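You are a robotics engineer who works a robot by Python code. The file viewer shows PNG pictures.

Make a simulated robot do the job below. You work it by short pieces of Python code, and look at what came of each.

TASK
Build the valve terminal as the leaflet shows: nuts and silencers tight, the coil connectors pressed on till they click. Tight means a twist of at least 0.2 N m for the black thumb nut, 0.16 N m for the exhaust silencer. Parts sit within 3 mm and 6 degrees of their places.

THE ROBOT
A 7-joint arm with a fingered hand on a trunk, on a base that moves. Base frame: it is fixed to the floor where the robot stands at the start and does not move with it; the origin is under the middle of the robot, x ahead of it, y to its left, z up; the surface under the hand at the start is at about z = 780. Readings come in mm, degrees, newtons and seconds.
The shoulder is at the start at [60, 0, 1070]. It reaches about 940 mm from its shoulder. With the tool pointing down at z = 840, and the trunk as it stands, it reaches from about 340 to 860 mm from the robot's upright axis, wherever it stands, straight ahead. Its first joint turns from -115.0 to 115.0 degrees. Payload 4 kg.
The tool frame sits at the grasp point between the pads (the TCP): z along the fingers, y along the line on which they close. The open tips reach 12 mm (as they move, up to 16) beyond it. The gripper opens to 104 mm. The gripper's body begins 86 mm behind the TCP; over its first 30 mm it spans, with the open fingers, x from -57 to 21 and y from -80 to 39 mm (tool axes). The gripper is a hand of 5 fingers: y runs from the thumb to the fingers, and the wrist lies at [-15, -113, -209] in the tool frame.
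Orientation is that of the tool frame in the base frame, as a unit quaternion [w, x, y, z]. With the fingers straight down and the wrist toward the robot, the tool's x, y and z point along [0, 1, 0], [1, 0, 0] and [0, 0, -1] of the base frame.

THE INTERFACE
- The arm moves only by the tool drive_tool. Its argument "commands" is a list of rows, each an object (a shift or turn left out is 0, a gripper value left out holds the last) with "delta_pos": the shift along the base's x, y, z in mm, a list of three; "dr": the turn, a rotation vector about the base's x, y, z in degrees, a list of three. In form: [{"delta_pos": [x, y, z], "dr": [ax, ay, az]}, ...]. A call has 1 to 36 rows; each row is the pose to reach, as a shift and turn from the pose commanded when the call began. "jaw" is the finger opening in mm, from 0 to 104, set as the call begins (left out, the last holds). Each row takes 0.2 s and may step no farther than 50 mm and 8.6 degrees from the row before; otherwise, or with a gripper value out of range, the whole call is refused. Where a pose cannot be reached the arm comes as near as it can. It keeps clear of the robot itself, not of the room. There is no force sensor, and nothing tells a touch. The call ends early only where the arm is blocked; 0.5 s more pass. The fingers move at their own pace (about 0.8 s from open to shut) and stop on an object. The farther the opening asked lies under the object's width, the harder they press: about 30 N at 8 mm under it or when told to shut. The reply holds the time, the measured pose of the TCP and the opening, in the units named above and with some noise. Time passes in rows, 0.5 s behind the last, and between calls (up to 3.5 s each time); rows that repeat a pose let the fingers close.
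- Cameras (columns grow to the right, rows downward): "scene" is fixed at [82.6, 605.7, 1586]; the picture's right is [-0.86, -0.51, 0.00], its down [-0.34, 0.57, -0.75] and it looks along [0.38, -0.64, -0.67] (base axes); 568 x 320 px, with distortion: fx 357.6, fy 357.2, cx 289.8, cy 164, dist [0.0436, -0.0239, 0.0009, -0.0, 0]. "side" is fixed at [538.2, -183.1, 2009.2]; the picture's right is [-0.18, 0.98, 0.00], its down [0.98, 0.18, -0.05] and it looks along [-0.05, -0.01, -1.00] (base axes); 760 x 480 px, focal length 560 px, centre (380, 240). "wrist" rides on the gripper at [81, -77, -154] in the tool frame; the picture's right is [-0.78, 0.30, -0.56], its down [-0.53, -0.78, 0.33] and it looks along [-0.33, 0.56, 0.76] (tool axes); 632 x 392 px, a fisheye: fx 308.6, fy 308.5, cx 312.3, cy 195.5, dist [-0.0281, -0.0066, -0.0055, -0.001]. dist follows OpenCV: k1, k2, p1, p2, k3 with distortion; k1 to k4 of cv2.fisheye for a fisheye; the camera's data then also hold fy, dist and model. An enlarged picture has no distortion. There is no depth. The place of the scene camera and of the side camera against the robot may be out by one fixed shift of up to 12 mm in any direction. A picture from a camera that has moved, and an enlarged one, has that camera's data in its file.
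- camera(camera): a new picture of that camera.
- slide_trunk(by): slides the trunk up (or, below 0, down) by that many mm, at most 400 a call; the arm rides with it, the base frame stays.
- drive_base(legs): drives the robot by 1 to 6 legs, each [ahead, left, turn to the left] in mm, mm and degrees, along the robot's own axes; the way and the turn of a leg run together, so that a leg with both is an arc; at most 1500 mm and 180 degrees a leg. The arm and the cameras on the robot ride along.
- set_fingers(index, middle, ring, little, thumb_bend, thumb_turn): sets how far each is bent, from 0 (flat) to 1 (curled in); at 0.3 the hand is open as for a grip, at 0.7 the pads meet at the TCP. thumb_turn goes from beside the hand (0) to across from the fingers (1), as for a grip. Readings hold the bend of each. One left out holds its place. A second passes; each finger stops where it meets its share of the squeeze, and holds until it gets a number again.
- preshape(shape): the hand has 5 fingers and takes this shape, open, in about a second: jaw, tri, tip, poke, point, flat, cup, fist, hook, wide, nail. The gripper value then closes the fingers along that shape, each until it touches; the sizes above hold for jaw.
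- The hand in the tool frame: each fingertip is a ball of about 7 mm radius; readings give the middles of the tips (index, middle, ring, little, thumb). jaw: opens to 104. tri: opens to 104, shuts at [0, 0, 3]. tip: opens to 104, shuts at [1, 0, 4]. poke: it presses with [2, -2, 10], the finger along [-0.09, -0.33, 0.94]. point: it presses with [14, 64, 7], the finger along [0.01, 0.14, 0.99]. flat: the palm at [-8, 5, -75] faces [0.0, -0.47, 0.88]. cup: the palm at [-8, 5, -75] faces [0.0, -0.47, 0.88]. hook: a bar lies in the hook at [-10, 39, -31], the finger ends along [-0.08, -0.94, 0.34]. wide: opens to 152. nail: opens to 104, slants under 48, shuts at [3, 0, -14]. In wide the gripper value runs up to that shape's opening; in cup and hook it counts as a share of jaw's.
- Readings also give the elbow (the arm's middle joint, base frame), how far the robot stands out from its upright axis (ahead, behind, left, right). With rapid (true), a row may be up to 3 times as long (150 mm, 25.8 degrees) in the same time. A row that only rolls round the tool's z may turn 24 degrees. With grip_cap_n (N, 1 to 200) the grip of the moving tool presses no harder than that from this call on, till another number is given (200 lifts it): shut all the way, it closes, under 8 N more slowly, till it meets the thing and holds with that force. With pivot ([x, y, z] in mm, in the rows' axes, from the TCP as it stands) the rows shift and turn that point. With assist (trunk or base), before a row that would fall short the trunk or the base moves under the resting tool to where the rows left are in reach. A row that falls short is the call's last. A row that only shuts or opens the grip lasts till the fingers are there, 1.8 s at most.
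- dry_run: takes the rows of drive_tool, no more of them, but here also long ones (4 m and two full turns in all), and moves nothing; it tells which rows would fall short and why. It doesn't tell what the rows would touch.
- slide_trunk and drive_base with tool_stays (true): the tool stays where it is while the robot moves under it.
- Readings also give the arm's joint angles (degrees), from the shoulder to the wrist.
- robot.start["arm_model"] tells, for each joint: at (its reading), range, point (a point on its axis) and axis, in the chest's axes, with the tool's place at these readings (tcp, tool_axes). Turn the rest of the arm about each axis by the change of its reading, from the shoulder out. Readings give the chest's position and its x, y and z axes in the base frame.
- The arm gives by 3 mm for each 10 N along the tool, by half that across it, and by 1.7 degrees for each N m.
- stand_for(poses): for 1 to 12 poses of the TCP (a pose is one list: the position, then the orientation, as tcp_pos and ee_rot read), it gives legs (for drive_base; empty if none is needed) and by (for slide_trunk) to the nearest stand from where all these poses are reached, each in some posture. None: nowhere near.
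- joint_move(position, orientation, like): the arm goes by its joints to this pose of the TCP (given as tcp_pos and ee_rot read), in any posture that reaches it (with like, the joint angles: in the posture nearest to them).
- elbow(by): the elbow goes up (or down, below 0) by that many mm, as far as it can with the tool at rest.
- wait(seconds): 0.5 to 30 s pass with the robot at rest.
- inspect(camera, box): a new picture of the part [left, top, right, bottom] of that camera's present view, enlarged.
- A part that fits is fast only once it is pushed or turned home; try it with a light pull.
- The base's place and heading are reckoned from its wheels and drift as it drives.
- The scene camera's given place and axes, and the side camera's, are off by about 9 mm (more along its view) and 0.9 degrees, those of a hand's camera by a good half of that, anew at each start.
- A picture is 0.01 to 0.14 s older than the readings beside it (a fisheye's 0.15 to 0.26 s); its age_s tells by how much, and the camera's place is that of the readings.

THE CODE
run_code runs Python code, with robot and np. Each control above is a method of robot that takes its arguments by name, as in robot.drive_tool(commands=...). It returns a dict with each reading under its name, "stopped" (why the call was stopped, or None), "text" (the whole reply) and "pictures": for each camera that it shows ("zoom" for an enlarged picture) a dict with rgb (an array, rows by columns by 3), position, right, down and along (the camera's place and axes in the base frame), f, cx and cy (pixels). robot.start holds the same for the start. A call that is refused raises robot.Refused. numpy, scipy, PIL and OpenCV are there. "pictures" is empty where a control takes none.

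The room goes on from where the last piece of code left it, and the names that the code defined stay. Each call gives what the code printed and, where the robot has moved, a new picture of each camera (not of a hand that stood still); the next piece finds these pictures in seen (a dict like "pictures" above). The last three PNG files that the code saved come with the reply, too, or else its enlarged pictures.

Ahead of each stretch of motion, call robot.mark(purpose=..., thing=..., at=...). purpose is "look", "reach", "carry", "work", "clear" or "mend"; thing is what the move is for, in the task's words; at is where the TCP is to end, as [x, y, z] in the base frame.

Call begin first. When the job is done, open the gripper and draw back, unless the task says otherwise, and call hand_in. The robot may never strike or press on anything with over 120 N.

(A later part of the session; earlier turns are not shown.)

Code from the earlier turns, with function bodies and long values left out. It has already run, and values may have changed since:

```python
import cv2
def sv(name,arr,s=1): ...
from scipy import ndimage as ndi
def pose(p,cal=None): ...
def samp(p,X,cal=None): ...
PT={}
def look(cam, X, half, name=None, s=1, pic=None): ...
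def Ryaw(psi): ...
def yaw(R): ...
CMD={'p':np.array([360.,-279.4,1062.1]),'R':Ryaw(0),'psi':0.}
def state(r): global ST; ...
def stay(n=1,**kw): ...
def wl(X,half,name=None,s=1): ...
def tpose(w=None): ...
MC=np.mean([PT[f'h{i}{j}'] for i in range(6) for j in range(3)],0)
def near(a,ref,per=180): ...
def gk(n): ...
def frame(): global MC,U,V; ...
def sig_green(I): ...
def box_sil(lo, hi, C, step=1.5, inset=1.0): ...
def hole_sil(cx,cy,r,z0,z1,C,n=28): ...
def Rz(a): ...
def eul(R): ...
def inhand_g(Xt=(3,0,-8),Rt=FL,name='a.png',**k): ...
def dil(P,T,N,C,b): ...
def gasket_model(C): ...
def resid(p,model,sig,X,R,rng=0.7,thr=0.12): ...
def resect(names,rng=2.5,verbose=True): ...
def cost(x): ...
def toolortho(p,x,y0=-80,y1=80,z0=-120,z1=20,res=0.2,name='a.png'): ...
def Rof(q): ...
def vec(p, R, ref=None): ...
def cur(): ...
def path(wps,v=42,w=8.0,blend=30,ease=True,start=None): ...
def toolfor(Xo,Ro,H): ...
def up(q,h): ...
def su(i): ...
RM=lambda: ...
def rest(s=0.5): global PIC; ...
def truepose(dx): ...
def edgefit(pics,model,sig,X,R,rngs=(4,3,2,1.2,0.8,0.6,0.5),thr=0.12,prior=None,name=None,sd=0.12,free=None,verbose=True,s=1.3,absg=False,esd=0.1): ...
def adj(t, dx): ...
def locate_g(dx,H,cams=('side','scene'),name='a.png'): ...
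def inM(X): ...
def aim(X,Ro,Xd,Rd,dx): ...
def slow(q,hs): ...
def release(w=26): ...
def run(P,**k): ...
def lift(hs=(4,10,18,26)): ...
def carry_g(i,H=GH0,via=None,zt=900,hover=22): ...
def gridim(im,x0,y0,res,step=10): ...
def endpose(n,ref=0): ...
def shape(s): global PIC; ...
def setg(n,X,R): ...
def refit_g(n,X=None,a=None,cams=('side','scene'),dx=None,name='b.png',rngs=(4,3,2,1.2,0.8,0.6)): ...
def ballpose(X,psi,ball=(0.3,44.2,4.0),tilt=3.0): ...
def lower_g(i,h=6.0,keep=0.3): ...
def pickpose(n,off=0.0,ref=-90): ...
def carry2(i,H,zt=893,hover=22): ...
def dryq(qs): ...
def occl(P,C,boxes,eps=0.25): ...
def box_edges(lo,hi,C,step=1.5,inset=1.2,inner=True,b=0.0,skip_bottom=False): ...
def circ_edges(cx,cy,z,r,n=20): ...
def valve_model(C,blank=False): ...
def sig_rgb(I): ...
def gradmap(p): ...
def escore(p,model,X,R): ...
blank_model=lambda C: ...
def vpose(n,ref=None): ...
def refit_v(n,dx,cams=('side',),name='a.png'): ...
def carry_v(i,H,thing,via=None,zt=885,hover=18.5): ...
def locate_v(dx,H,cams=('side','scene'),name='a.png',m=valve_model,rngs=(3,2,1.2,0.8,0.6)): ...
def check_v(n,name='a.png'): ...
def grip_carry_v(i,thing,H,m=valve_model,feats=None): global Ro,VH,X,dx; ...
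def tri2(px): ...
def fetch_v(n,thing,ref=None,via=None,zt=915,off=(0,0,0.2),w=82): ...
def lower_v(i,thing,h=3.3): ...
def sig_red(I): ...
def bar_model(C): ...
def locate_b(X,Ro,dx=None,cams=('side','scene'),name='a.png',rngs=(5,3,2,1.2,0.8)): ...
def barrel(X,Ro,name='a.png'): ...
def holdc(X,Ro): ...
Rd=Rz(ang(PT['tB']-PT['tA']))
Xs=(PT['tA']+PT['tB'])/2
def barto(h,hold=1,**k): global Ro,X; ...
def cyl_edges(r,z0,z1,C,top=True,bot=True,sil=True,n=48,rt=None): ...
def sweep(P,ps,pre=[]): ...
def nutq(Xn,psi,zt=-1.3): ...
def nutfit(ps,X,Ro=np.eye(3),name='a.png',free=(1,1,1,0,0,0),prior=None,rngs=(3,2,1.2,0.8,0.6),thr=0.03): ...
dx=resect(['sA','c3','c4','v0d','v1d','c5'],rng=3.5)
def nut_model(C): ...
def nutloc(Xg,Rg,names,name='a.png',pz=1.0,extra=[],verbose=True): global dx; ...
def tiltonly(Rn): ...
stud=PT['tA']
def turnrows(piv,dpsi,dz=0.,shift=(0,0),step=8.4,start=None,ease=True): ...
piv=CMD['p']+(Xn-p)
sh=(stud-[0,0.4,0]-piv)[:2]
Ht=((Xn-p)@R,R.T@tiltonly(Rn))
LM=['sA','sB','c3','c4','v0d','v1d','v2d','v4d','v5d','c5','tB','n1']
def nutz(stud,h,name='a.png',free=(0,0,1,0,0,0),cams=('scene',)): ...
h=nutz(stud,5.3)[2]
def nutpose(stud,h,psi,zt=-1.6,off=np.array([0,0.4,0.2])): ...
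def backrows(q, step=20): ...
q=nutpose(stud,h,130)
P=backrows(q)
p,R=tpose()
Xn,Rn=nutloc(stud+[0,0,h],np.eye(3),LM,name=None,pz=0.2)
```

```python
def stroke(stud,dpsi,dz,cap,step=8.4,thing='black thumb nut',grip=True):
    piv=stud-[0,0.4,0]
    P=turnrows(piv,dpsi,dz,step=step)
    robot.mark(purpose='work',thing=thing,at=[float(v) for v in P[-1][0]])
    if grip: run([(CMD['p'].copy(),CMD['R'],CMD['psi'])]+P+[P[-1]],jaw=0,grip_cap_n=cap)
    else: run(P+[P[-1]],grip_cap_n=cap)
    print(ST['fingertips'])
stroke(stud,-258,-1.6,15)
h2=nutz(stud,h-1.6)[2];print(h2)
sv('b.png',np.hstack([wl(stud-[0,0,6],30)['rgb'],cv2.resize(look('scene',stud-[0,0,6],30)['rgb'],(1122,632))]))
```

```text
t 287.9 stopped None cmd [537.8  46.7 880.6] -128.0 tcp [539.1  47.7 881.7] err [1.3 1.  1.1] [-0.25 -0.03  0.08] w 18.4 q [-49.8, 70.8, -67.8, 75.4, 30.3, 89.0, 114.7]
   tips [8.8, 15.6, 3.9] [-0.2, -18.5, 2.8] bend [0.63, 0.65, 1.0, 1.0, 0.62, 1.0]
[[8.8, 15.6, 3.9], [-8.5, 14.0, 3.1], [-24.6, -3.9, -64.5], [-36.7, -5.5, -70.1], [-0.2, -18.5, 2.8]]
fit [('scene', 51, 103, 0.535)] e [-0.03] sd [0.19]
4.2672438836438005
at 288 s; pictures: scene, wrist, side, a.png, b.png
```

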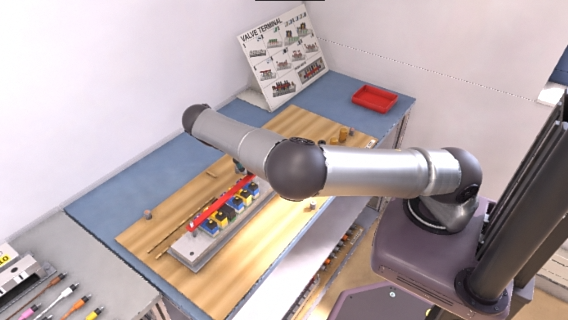

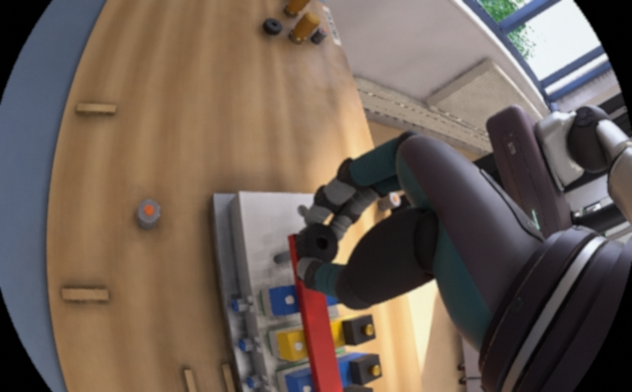

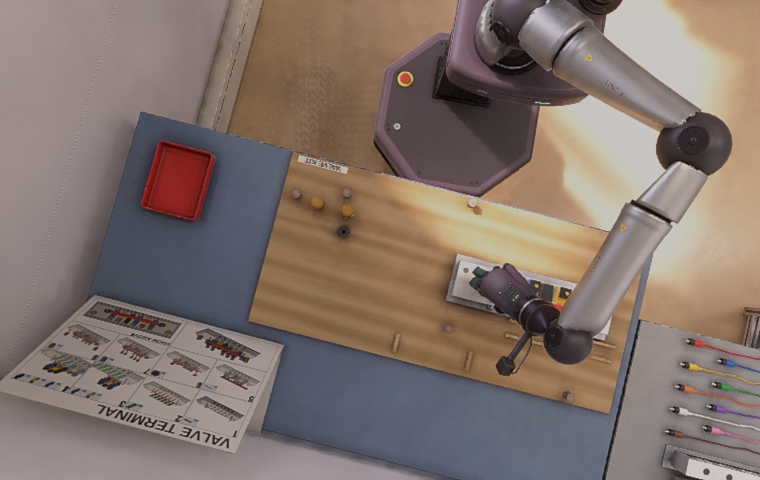

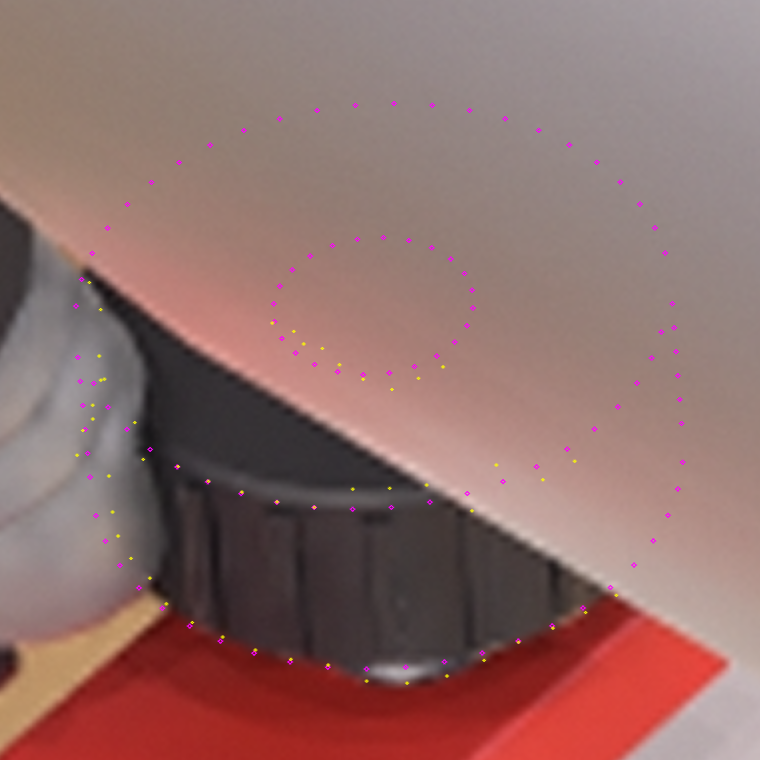

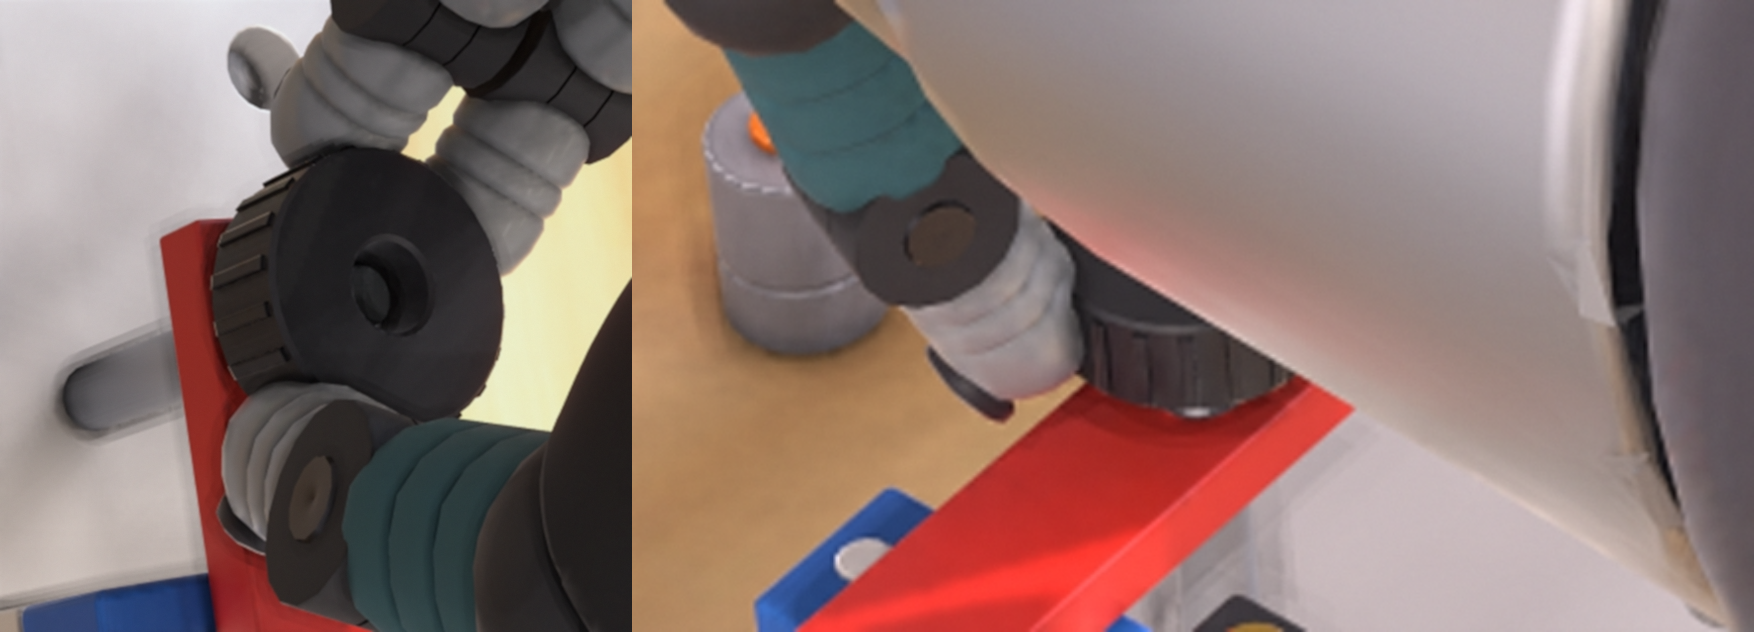

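```python
def unwrap(pic,stud,h,r=13.7,half=75,res=0.25,a0=None):
    C=pose(pic)[0]-stud;a0=np.degrees(np.arctan2(C[1],C[0])) if a0 is None else a0
    A=np.radians(a0+np.arange(-half,half,res));Z=np.arange(1.5,-11,-0.08)
    Xg=stud+np.stack(np.broadcast_arrays(r*np.cos(A)[None],r*np.sin(A)[None],h+Z[:,None]),-1)
    im=samp(pic,Xg);return np.clip((im/255.)**0.55*300,0,255).astype(np.uint8)
def nutw(stud,h,name=None):
    # height of the nut on the stud from the wrist camera (resected)
    global dx
    dx=resect(LM,rng=3.5);p,R=truepose(dx);w=adj(wl(stud+[0,0,h-4],24),dx)
    Xn,_=edgefit([w],nut_model,sig_rgb,stud+[0,0,h],np.eye(3),rngs=(2,1.2,0.8,0.6),thr=0.03,free=(0,0,1,0,0,0),name=name,esd=0.08,verbose=False)
    print('h wrist',round(Xn[2]-stud[2],2),'true-cmd',(p-CMD['p']).round(2),'yaw err',round(near(yaw(R),CMD['psi'],360)-CMD['psi'],2),'nut in tool',((Xn-p)@R).round(2));return Xn[2]-stud[2],w
def back(stud,h,psi,jaw=40,thing='black thumb nut',zt=-1.6):
    q=nutpose(stud,h,psi,zt);P=backrows(q)
    robot.mark(purpose='work',thing=thing+' (open and turn back for the next stroke)',at=[float(v) for v in q[:3]])
    run([(CMD['p'].copy(),CMD['R'],CMD['psi'])]+P+[P[-1]],jaw=jaw)
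h=h2;ims=[]
for k in range(2):
    back(stud,h,138)
    h,w=nutw(stud,h);ims.append(unwrap(w,stud,h))
    stroke(stud,-272,-1.1,15,step=11)
    h,w=nutw(stud,h-1.1);ims.append(unwrap(w,stud,h))
sv('a.png',np.vstack(ims),1.3)
sv('b.png',np.hstack([wl(stud-[0,0,6],30)['rgb'],cv2.resize(look('scene',stud-[0,0,6],30)['rgb'],(1122,632))]))
```

```text
t 294.1 stopped None cmd [537.8  47.4 881.2] 138.0 tcp [538.6  48.  882. ] err [0.8 0.6 0.8] [0.31 0.14 0.05] w 39.4 q [35.2, 75.0, 72.2, 70.6, -34.2, 91.0, -110.4]
   tips [8.9, 26.6, 3.5] [0.1, -27.7, 2.8] bend [0.55, 0.54, 0.95, 0.96, 0.55, 1.0]
resect ['sA', 'c3', 'v0d', 'c5'] true-reported [-1.5  -2.32 -0.48  0.02  0.1   0.04] rms 0.043
h wrist 4.24 true-cmd [-0.91  0.41  0.25] yaw err 0.18 nut in tool [-0.6  -1.17 -1.53]
t 301.3 stopped None cmd [537.8  46.7 880.1] -134.0 tcp [538.2  48.8 881.3] err [0.4 2.1 1.2] [-0.15 -0.06  0.1 ] w 17.7 q [-49.2, 75.2, -73.1, 73.4, 37.2, 94.7, 116.1]
   tips [9.2, 14.2, 4.2] [2.0, -17.9, 2.9] bend [0.64, 0.65, 1.0, 1.0, 0.62, 1.0]
[[9.2, 14.2, 4.2], [-9.1, 12.8, 3.9], [-24.8, -4.4, -65.5], [-37.1, -5.6, -70.0], [2.0, -17.9, 2.9]]
resect ['sA', 'c4', 'v0d', 'v1d', 'n1'] true-reported [ 1.41 -1.19 -1.29  0.04  0.09  0.09] rms 0.059
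h wrist 3.55 true-cmd [-1.59  0.69 -0.38] yaw err 0.12 nut in tool [ 1.35 -1.39 -2.57]
t 307.0 stopped None cmd [537.8  47.4 880.5] 138.0 tcp [538.3  48.8 881.5] err [0.5 1.4 1. ] [ 0.2  -0.16  0.16] w 40.6 q [34.4, 72.7, 68.5, 70.9, -31.0, 89.3, -112.3]
   tips [9.4, 26.5, 3.9] [0.3, -27.8, 2.4] bend [0.55, 0.54, 0.95, 0.96, 0.54, 1.0]
resect ['sA', 'c3', 'v0d', 'c5'] true-reported [-1.56 -3.14 -0.43  0.02  0.04  0.1 ] rms 0.038
h wrist 3.31 true-cmd [-0.93  0.12  0.2 ] yaw err 0.1 nut in tool [-0.83 -1.01 -1.35]
t 314.3 stopped None cmd [537.8  46.7 879.4] -134.0 tcp [537.9  47.  881.5] err [0.1 0.3 2.1] [-0.17  0.19  0.31] w 18.8 q [-49.8, 77.0, -76.1, 73.2, 39.5, 96.1, 114.2]
   tips [8.9, 14.5, 3.9] [1.1, -18.0, 2.2] bend [0.64, 0.65, 1.0, 1.0, 0.61, 1.0]
[[8.9, 14.5, 3.9], [-9.2, 14.2, 2.8], [-24.1, -5.0, -66.1], [-36.9, -5.6, -70.9], [1.1, -18.0, 2.2]]
resect ['sA', 'c4', 'v0d', 'v1d'] true-reported [ 1.41 -2.25  0.29  0.15 -0.03  0.94] rms 0.055
h wrist 2.43 true-cmd [-0.51  0.09 -0.43] yaw err 1.18 nut in tool [ 0.17 -1.07 -2.21]
at 314 s; pictures: scene, wrist, side, a.png, b.png
```

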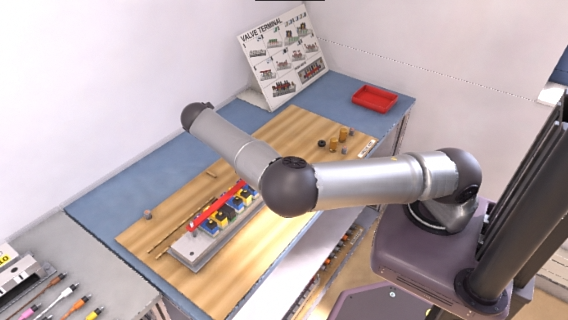

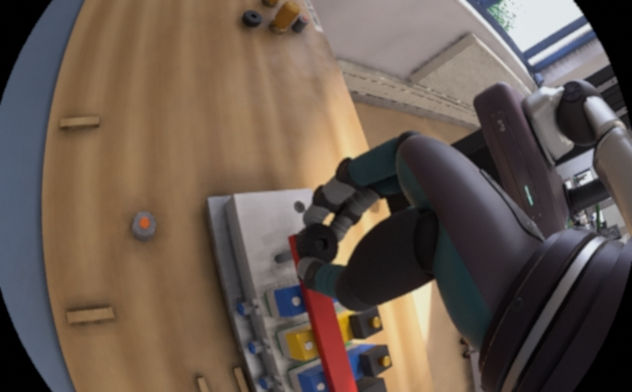

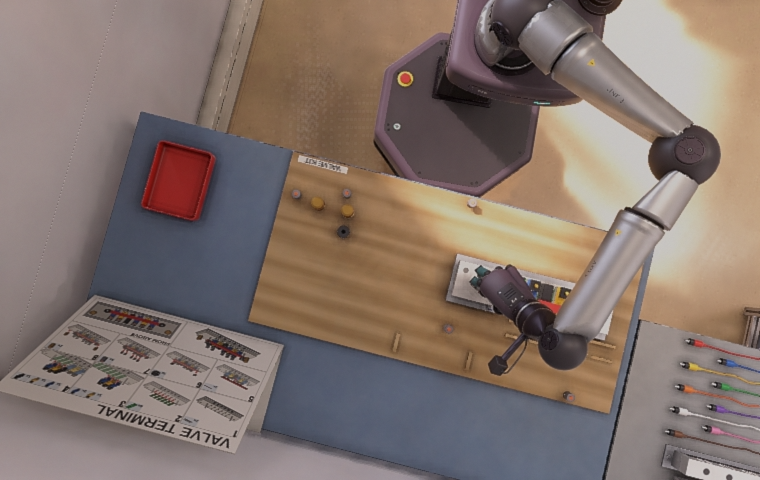

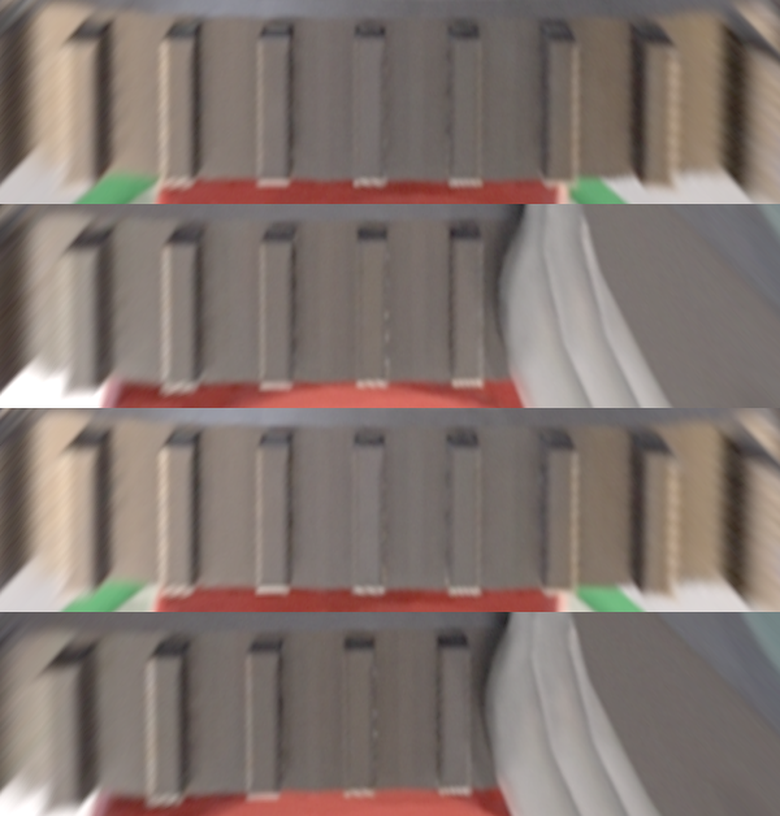

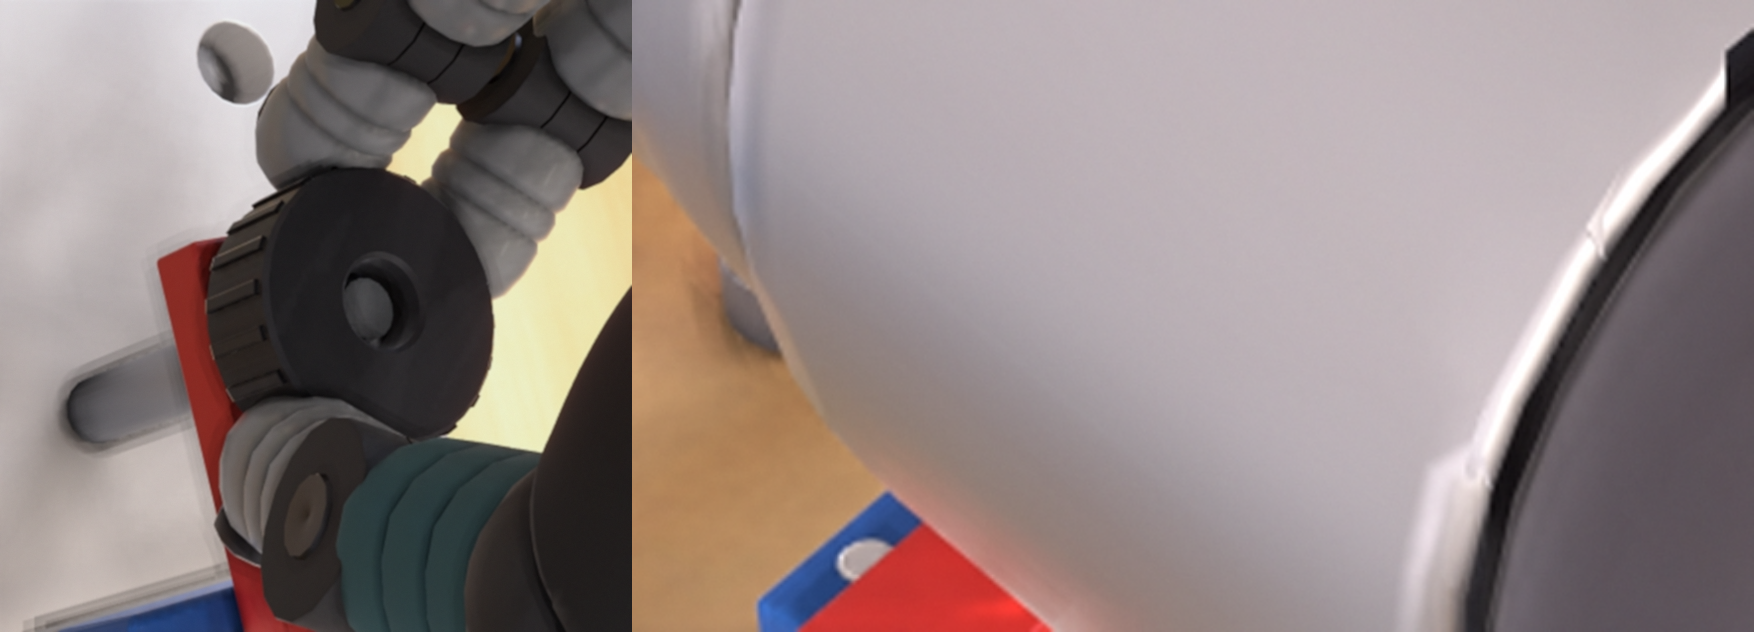

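```python
def back(stud,h,psi,jaw=37,thing='black thumb nut',zt=-1.0,hop=3.0,step=20):
    q=nutpose(stud,h,psi,zt);P=backrows(q,step);n=len(P)
    P=[(p+[0,0,hop*min(1,(i+1)/2,(n-1-i)/2)],R,s) for i,(p,R,s) in enumerate(P)]
    robot.mark(purpose='work',thing=thing+' (open and turn back for the next stroke)',at=[float(v) for v in q[:3]])
    run([(CMD['p'].copy(),CMD['R'],CMD['psi'])]+P+[P[-1]],jaw=jaw)
ims=[]
back(stud,h,138)
h,w=nutw(stud,h);ims.append(unwrap(w,stud,h))
stroke(stud,-272,-0.95,15,step=11)
h,w=nutw(stud,h-0.95);ims.append(unwrap(w,stud,h))
sv('a.png',np.vstack(ims),1.3)
sv('b.png',np.hstack([wl(stud-[0,0,6],30)['rgb'],cv2.resize(look('scene',PT['tB']-[0,0,16],30)['rgb'],(1122,632))]))
```

```text
t 319.9 stopped None cmd [537.8  47.4 880. ] 138.0 tcp [537.7  48.2 881.9] err [-0.1  0.8  1.9] [ 0.3  -0.12 -0.1 ] w 38.4 q [32.3, 68.3, 60.9, 70.9, -23.9, 87.0, -116.7]
   tips [9.2, 25.2, 3.4] [0.3, -25.9, 2.9] bend [0.56, 0.56, 0.95, 0.96, 0.55, 1.0]
resect ['sA', 'c3', 'v0d', 'c5'] true-reported [-1.4  -3.88  0.43  0.05  0.1  -0.11] rms 0.038
h wrist 2.39 true-cmd [-1.    0.35  0.51] yaw err -0.17 nut in tool [-0.71 -1.21 -0.65]
t 327.5 stopped None cmd [537.8  46.7 879. ] -134.0 tcp [537.5  48.6 880.9] err [-0.3  1.9  1.9] [-0.23  0.34  0.1 ] w 18.3 q [-50.3, 81.4, -81.9, 72.8, 44.9, 99.4, 111.3]
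   tips [9.4, 15.0, 4.2] [-0.5, -18.1, 1.8] bend [0.64, 0.65, 1.0, 1.0, 0.61, 1.0]
[[9.4, 15.0, 4.2], [-8.5, 15.1, 4.3], [-24.7, -4.1, -65.8], [-36.7, -6.1, -71.2], [-0.5, -18.1, 1.8]]
resect ['sA', 'c4', 'v0d', 'v1d', 'n1'] true-reported [ 0.53 -1.06 -0.45 -0.18 -0.04  0.59] rms 0.058
h wrist 1.53 true-cmd [-0.83  0.43 -0.07] yaw err 0.46 nut in tool [ 0.63 -1.04 -1.33]
at 328 s; pictures: scene, wrist, side, a.png, b.png
```

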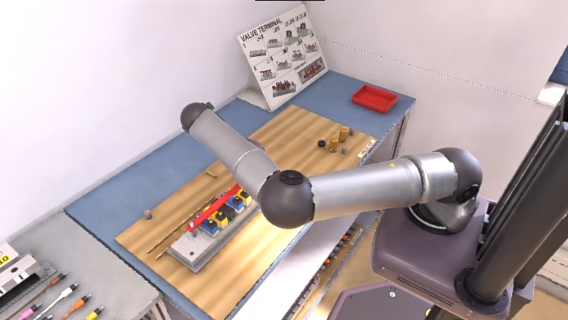

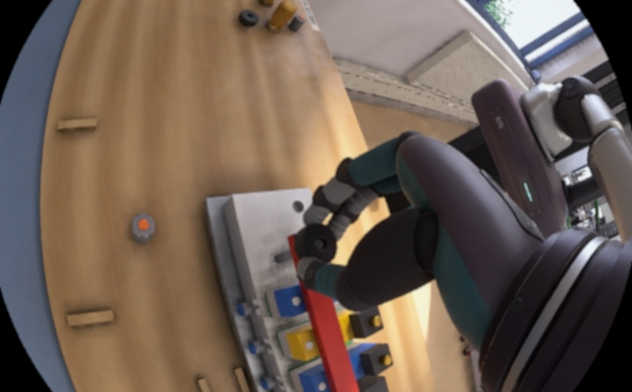

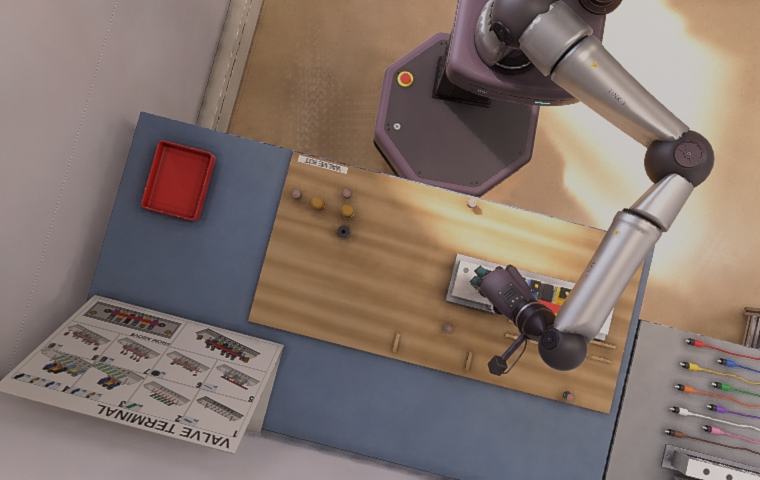

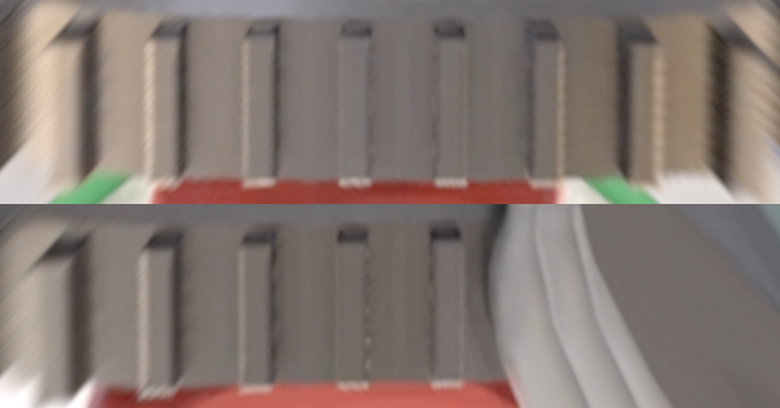

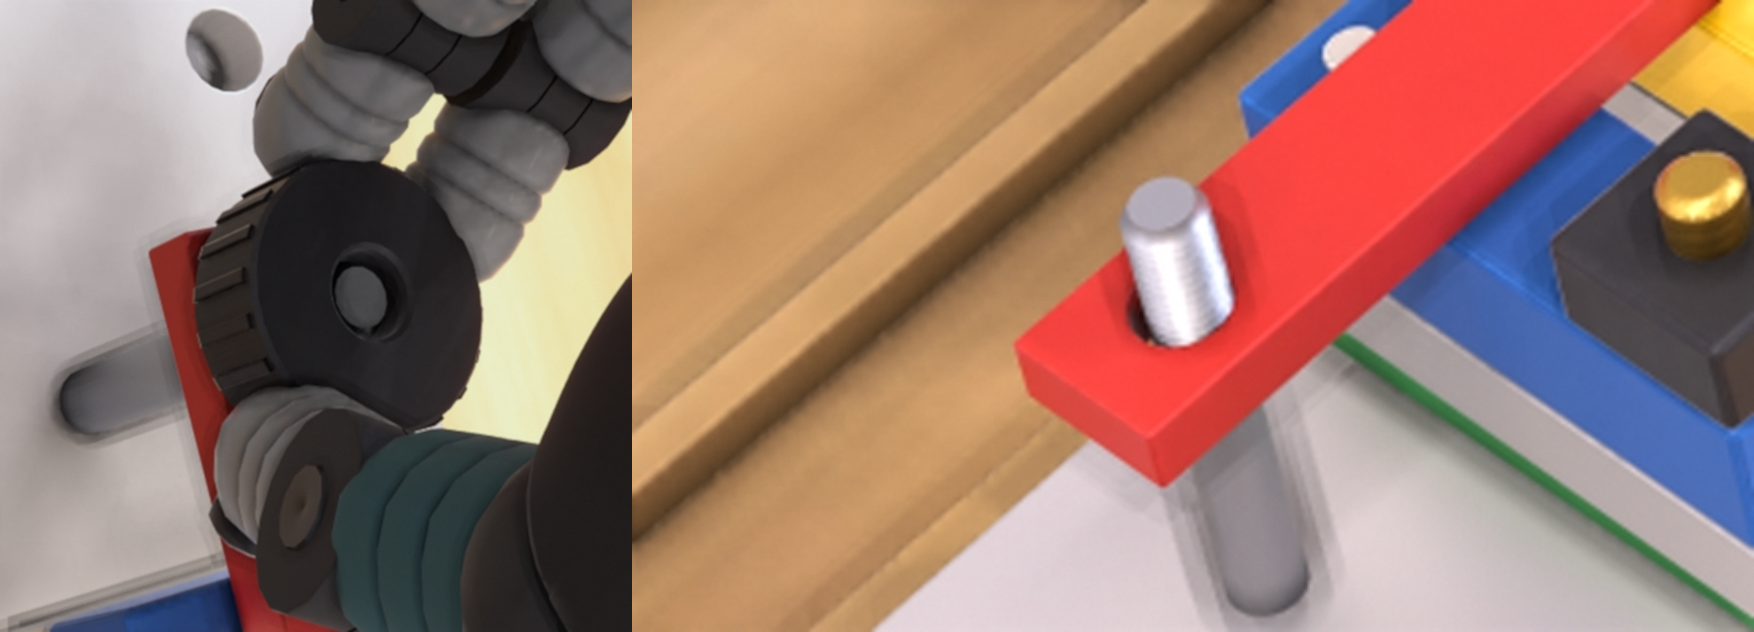

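```python
def ribphase(pic,stud,h,r=13.7,n=20,lo=-54,hi=18,zs=(-0.3,-1.3)):
    C=pose(pic)[0]-stud;a0=np.degrees(np.arctan2(C[1],C[0]));A=a0+np.arange(lo,hi,0.2);Z=np.linspace(*zs,8)
    Xg=stud+np.stack(np.broadcast_arrays(r*np.cos(np.radians(A))[None],r*np.sin(np.radians(A))[None],h+Z[:,None]),-1)
    s=samp(pic,Xg).mean((0,2));s=-(s-ndi.uniform_filter1d(s,int(360/n/0.2),mode='reflect'))
    z=(s*np.exp(1j*np.radians(A*n))).mean();return np.degrees(np.angle(z))/n,abs(z)
def nutstate(stud,h,tag=''):
    h,w=nutw(stud,h);ph,a=ribphase(w,stud,h);p,R=truepose(dx)
    print(tag,'rib world',round(ph%18,1),'rib in tool',round((ph-yaw(R))%18,1),'amp',round(a,1),'elbow',ST['elbow']);ims.append(unwrap(w,stud,h));return h
ims=[];h=nutstate(stud,h)
back(stud,h,128);h=nutstate(stud,h)
stroke(stud,-150,-0.5,15,step=11);h=nutstate(stud,h-0.5)
sv('a.png',np.vstack(ims),1.3)
sv('b.png',np.hstack([wl(stud-[0,0,6],30)['rgb'],cv2.resize(look('scene',PT['tB']-[0,0,16],30)['rgb'],(1122,632))]))
```

```text
resect ['sA', 'c4', 'v0d', 'v1d', 'n1'] true-reported [ 0.53 -1.06 -0.45 -0.18 -0.04  0.59] rms 0.058
h wrist 1.53 true-cmd [-0.83  0.43 -0.07] yaw err 0.46 nut in tool [ 0.62 -1.04 -1.32]
 rib world 13.0 rib in tool 2.5 amp 4.7 elbow [280.0, 265.5, 1123.1]
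t 332.9 stopped None cmd [537.8  47.5 879.1] 128.0 tcp [537.7  48.6 880.6] err [-0.1  1.1  1.5] [ 0.25 -0.03 -0.19] w 38.7 q [31.9, 62.8, 52.2, 74.1, -13.3, 79.1, -115.2]
   tips [8.8, 25.4, 3.7] [0.3, -26.6, 2.7] bend [0.56, 0.56, 0.95, 0.96, 0.54, 1.0]
resect ['sA', 'c3', 'v0d'] true-reported [-1.06 -2.23  0.82 -0.    0.04 -0.34] rms 0.032
h wrist 1.6 true-cmd [-0.13  0.71 -0.13] yaw err -0.36 nut in tool [ 0.08 -0.82 -1.41]
 rib world 16.2 rib in tool 14.5 amp 4.1 elbow [323.5, -163.4, 1230.1]
t 337.7 stopped None cmd [538.6  46.9 878.6] -22.0 tcp [538.8  47.5 879. ] err [0.2 0.6 0.4] [-0.09 -0.06 -0.17] w 18.3 q [-52.7, 41.2, -50.9, 115.2, 57.5, 9.0, -14.5]
   tips [8.6, 15.0, 3.8] [0.0, -17.5, 1.1] bend [0.64, 0.65, 1.0, 1.0, 0.62, 1.0]
[[8.6, 15.0, 3.8], [-10.0, 13.8, 2.7], [-25.0, -4.7, -65.4], [-37.1, -5.3, -71.0], [0.0, -17.5, 1.1]]
resect ['sA', 'c4', 'v0d', 'v1d', 'v2d', 'v4d', 'v5d', 'c5'] true-reported [-0.31  0.05 -1.35  0.19  0.06  0.26] rms 0.055
h wrist 1.26 true-cmd [ 0.31 -0.44 -0.51] yaw err 0.05 nut in tool [ 0.67 -1.1  -1.94]
 rib world 9.4 rib in tool 13.4 amp 2.8 elbow [198.1, 179.8, 1333.7]
at 338 s; pictures: scene, wrist, side, a.png, b.png
```

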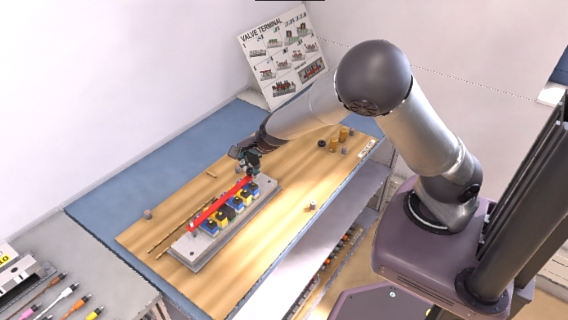

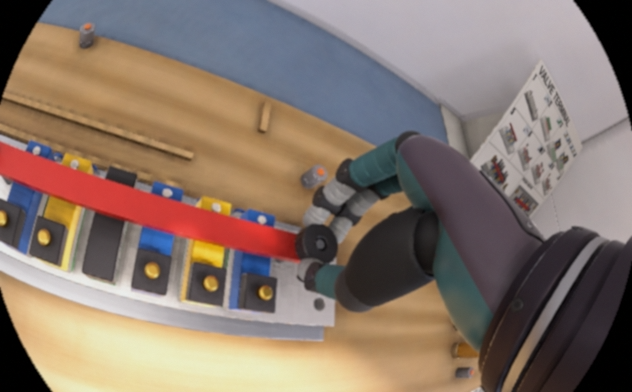

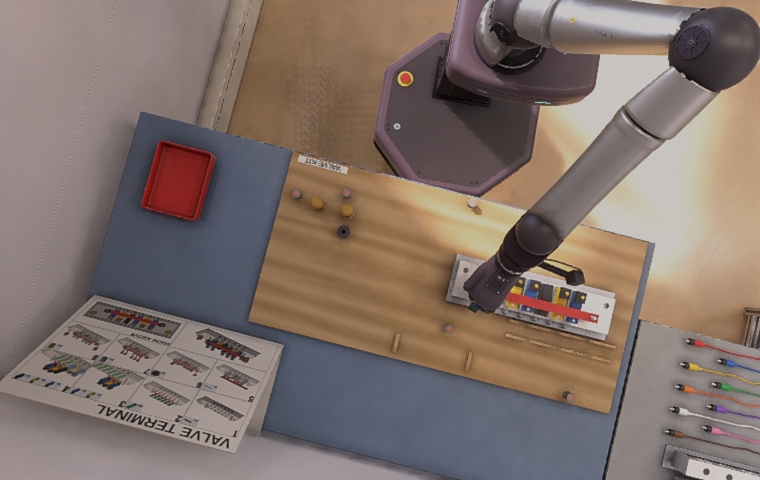

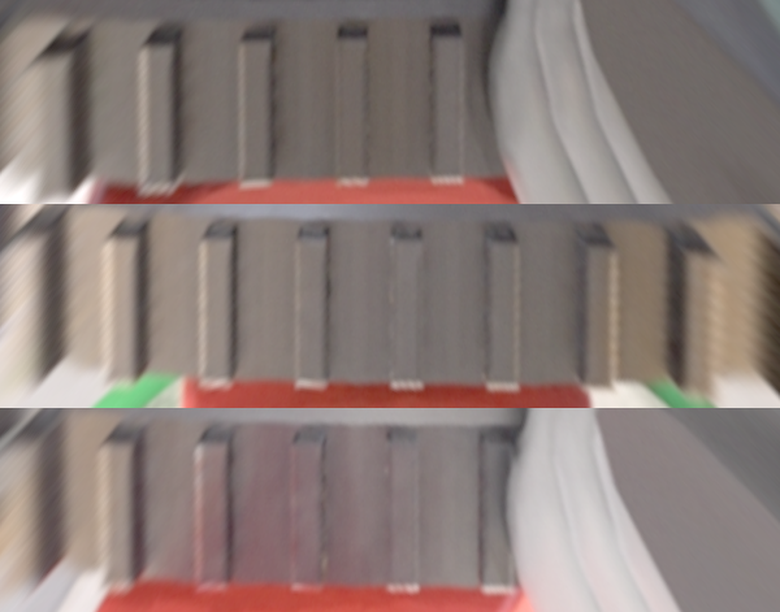

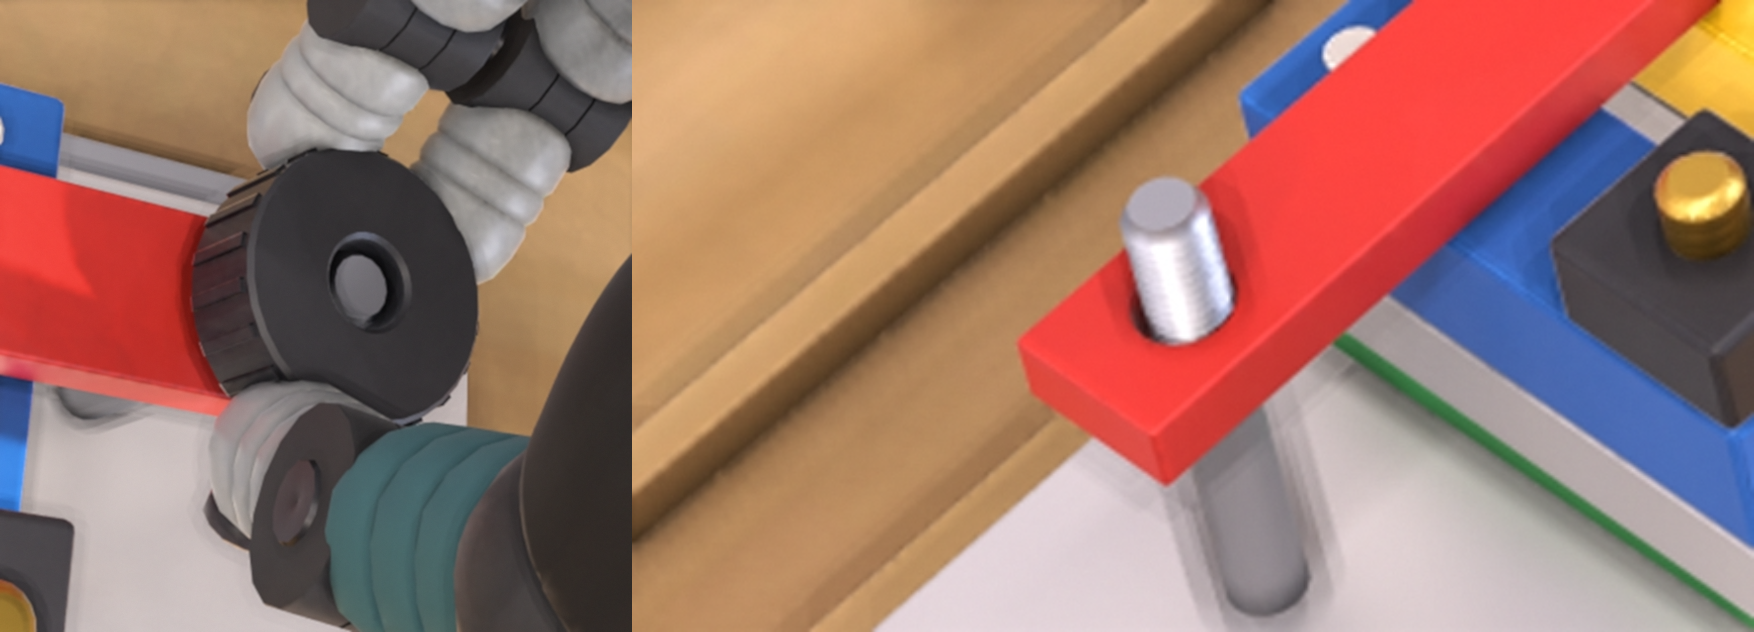

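```python
ims=[]
stroke(stud,-50,-0.15,15,step=8.4,grip=False);h=nutstate(stud,h-0.15)
sv('a.png',np.vstack(ims),1.3)
sv('b.png',np.hstack([wl(stud-[0,0,6],30)['rgb'],cv2.resize(look('scene',PT['tB']-[0,0,16],30)['rgb'],(1122,632))]))
```

```text
t 339.8 stopped None cmd [538.3  46.6 878.4] -72.0 tcp [538.5  47.8 879.1] err [0.2 1.2 0.7] [-0.42 -0.3   0.19] w 17.5 q [-68.5, 77.0, -82.3, 99.3, 48.2, 55.1, 54.9]
   tips [8.6, 15.0, 3.8] [-1.1, -18.6, 2.2] bend [0.64, 0.65, 1.0, 1.0, 0.62, 1.0]
[[8.6, 15.0, 3.8], [-9.7, 13.9, 3.8], [-24.5, -4.1, -65.0], [-37.1, -5.3, -71.0], [-1.1, -18.6, 2.2]]
resect ['c4', 'v0d', 'v1d', 'v2d'] true-reported [ 0.14  0.38 -1.53  0.17 -0.04  0.47] rms 0.156
h wrist 1.41 true-cmd [-0.11 -0.05 -0.16] yaw err 0.66 nut in tool [ 0.26 -0.88 -1.89]
 rib world 15.6 rib in tool 14.9 amp 2.7 elbow [184.6, 317.2, 1147.0]
at 340 s; pictures: scene, wrist, side, a.png, b.png
```

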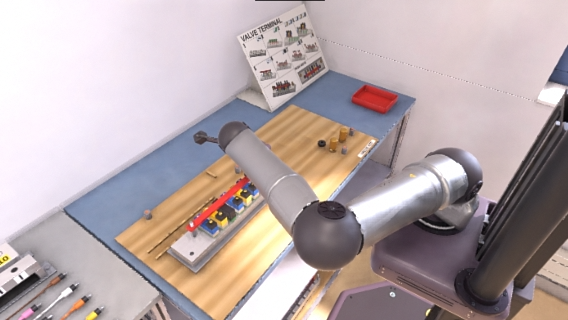

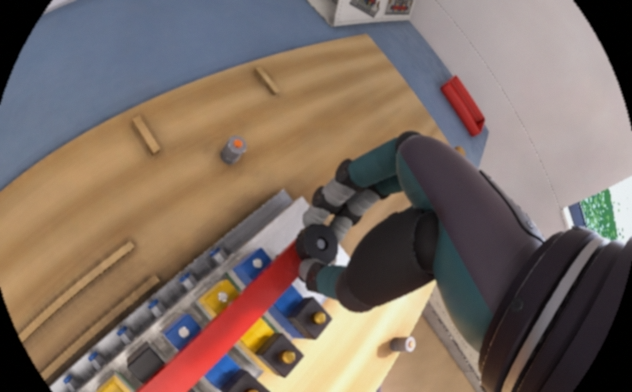

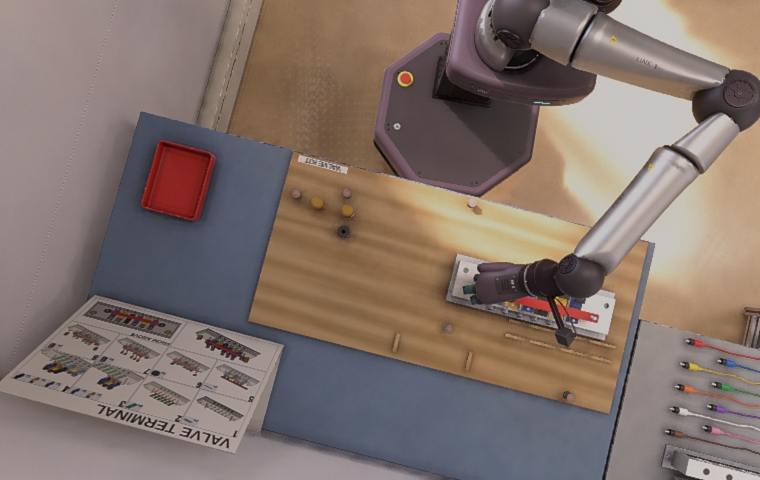

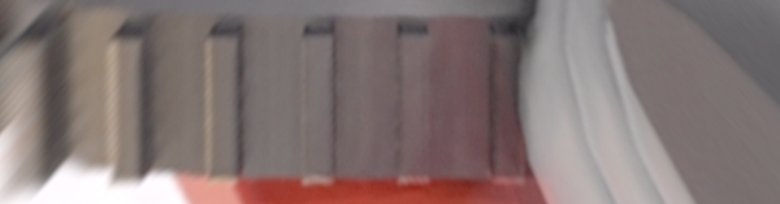

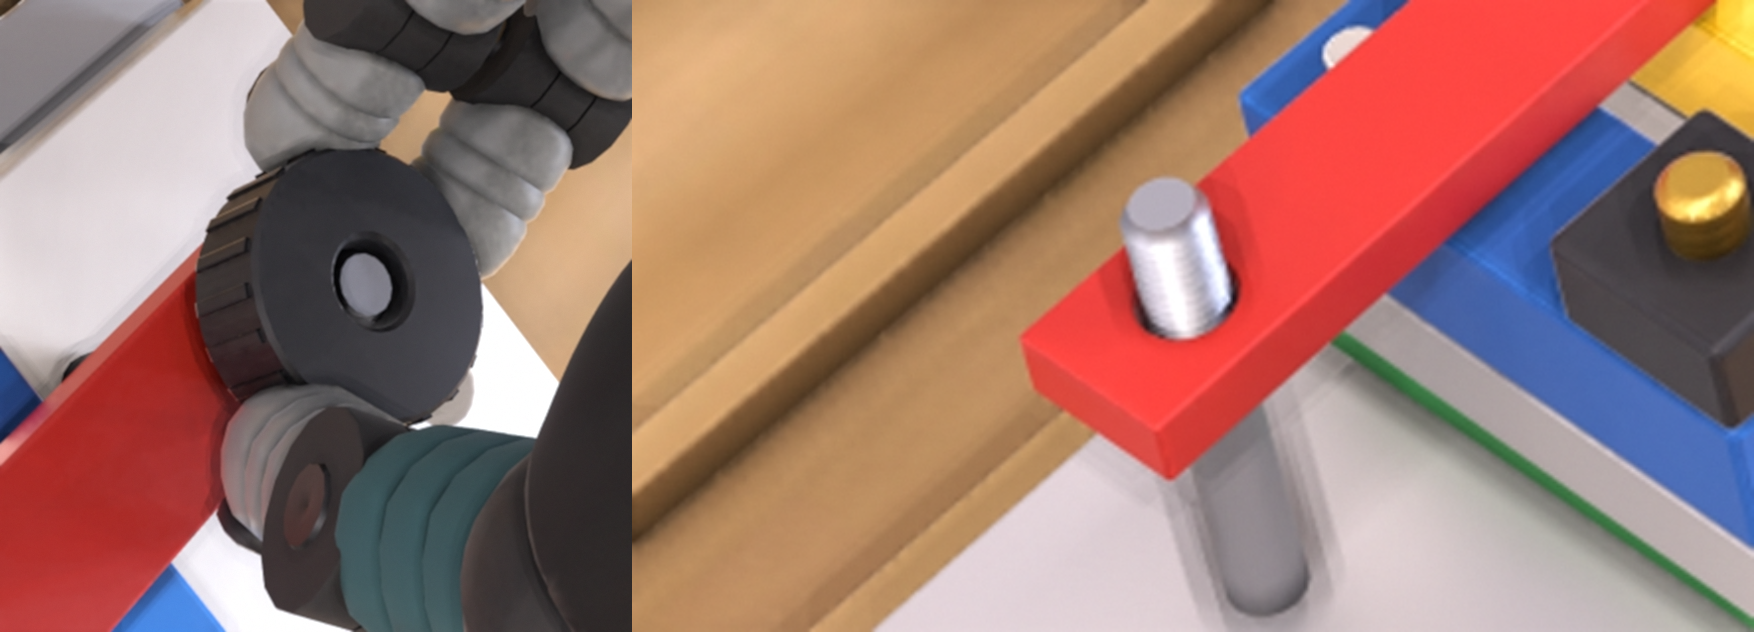

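```python
def barB():
    Xb=Xs*[1,1,0]+[0,0,MC[2]+41.4]
    ps=[look(c,Xb+Rd@[108,0,-3],22) for c in('side','scene')]
    Xb,Rb=edgefit(ps,bar_model,sig_red,Xb,Rd,rngs=(2,1.2,0.8),thr=0.1,free=(1,1,1,0,0,0),name='c.png');print('end B',inM(Xb).round(2))
barB()
print(ST['text'])
```

```text
fit [('side', 86, 274, 0.07), ('scene', 59, 250, 0.051)] e [-0.06  0.08] sd [0.04 0.07 0.09]
end B [ 0.2  11.53 43.23]
time_s: 339.8
tcp_pos: [538.5, 47.8, 879.1]
ee_rot: [0.004, 0.987, 0.158, 0.002]
gripper_width: 17.5
shape: tri
bend: [0.64, 0.65, 1.0, 1.0, 0.62, 1.0]
fingertips: [[8.6, 15.0, 3.8], [-9.7, 13.9, 3.8], [-24.5, -4.1, -65.0], [-37.1, -5.3, -71.0], [-1.1, -18.6, 2.2]]
joint angles: [-68.5, 77.0, -82.3, 99.3, 48.2, 55.1, 54.9]
elbow: [184.6, 317.2, 1147.0]
joints allow a turn about the tool's z of: [120.0, -60.0]
trunk travel left (down, up): [-650.0, 340.0]
robot x, y, heading: [3.2, -2.4, -0.0]
stands out: [573.0, 276.0, 397.0, 276.0]
chest position: [0.8, 1.0, 1069.0]
chest axes: [[1.0, 0.0001, -0.0013], [-0.0001, 1.0, -0.0015], [0.0013, 0.0015, 1.0]]
at 340 s; pictures: c.png
```

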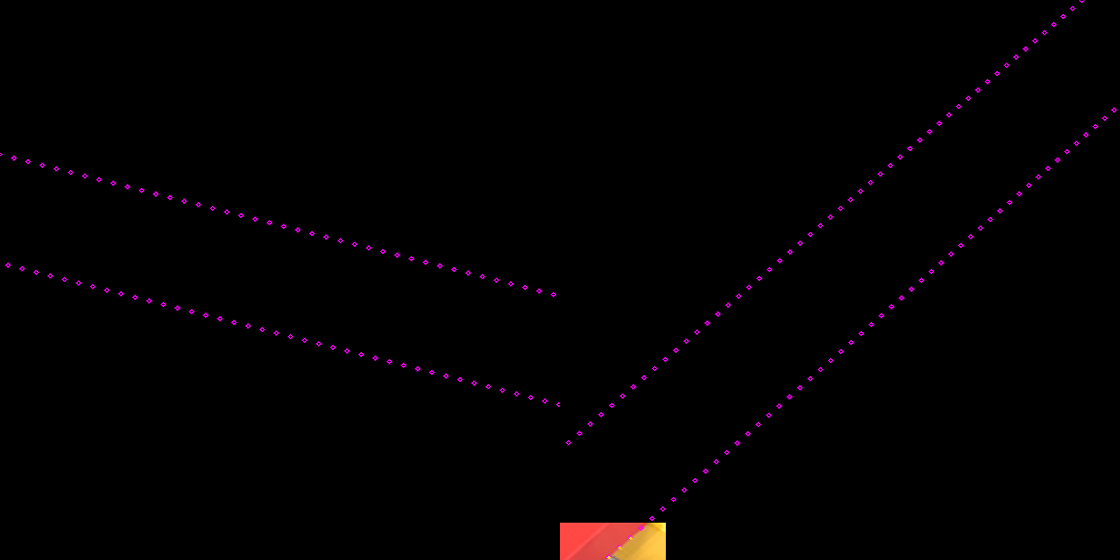

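```python
def barB(s=1):
    Xb=Xs*[1,1,0]+[0,0,MC[2]+41.4]
    ps=[look(c,Xb+Rd@[s*108,0,-3],22) for c in('side','scene')]
    Xb,Rb=edgefit(ps,bar_model,sig_red,Xb,Rd,rngs=(2,1.2,0.8),thr=0.1,free=(1,1,1,0,0,0),verbose=False);print('end',s,inM(Xb).round(2))
ims=[]
stroke(stud,70,0.2,15,step=8.4,grip=False);h=nutstate(stud,1.4);barB()
sv('b.png',np.hstack([wl(stud-[0,0,6],30)['rgb'],cv2.resize(look('scene',PT['tB']-[0,0,16],30)['rgb'],(1122,632))]))
# silencers beside the second nut
sv('a.png',np.hstack([cv2.resize(look('scene',[420,-290,812],55)['rgb'],(1065,600)),cv2.resize(look('side',[440,-290,812],55)['rgb'],(950,600))]))
```

```text
t 342.5 stopped None cmd [538.6  47.1 878.6] -2.0 tcp [539.2  47.2 879.5] err [0.6 0.1 0.9] [ 0.08 -0.24 -0.35] w 17.4 q [-10.4, 28.5, -5.6, 117.0, 47.5, -3.4, -39.6]
   tips [8.6, 15.0, 3.8] [-0.1, -18.3, 2.4] bend [0.64, 0.65, 1.0, 1.0, 0.61, 1.0]
[[8.6, 15.0, 3.8], [-7.9, 14.0, 3.7], [-24.5, -4.1, -65.0], [-37.1, -5.3, -71.0], [-0.1, -18.3, 2.4]]
resect ['sA', 'v0d', 'v1d', 'v2d', 'v4d', 'tB'] true-reported [-1.73  0.64 -0.99  0.06 -0.14 -0.1 ] rms 0.106
h wrist 0.93 true-cmd [ 0.46 -0.63 -0.28] yaw err -0.39 nut in tool [ 1.01 -1.   -1.33]
 rib world 8.9 rib in tool 11.3 amp 2.7 elbow [225.5, 31.2, 1376.9]
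end 1 [ 0.37 12.06 41.83]
at 343 s; pictures: scene, wrist, side, b.png
```

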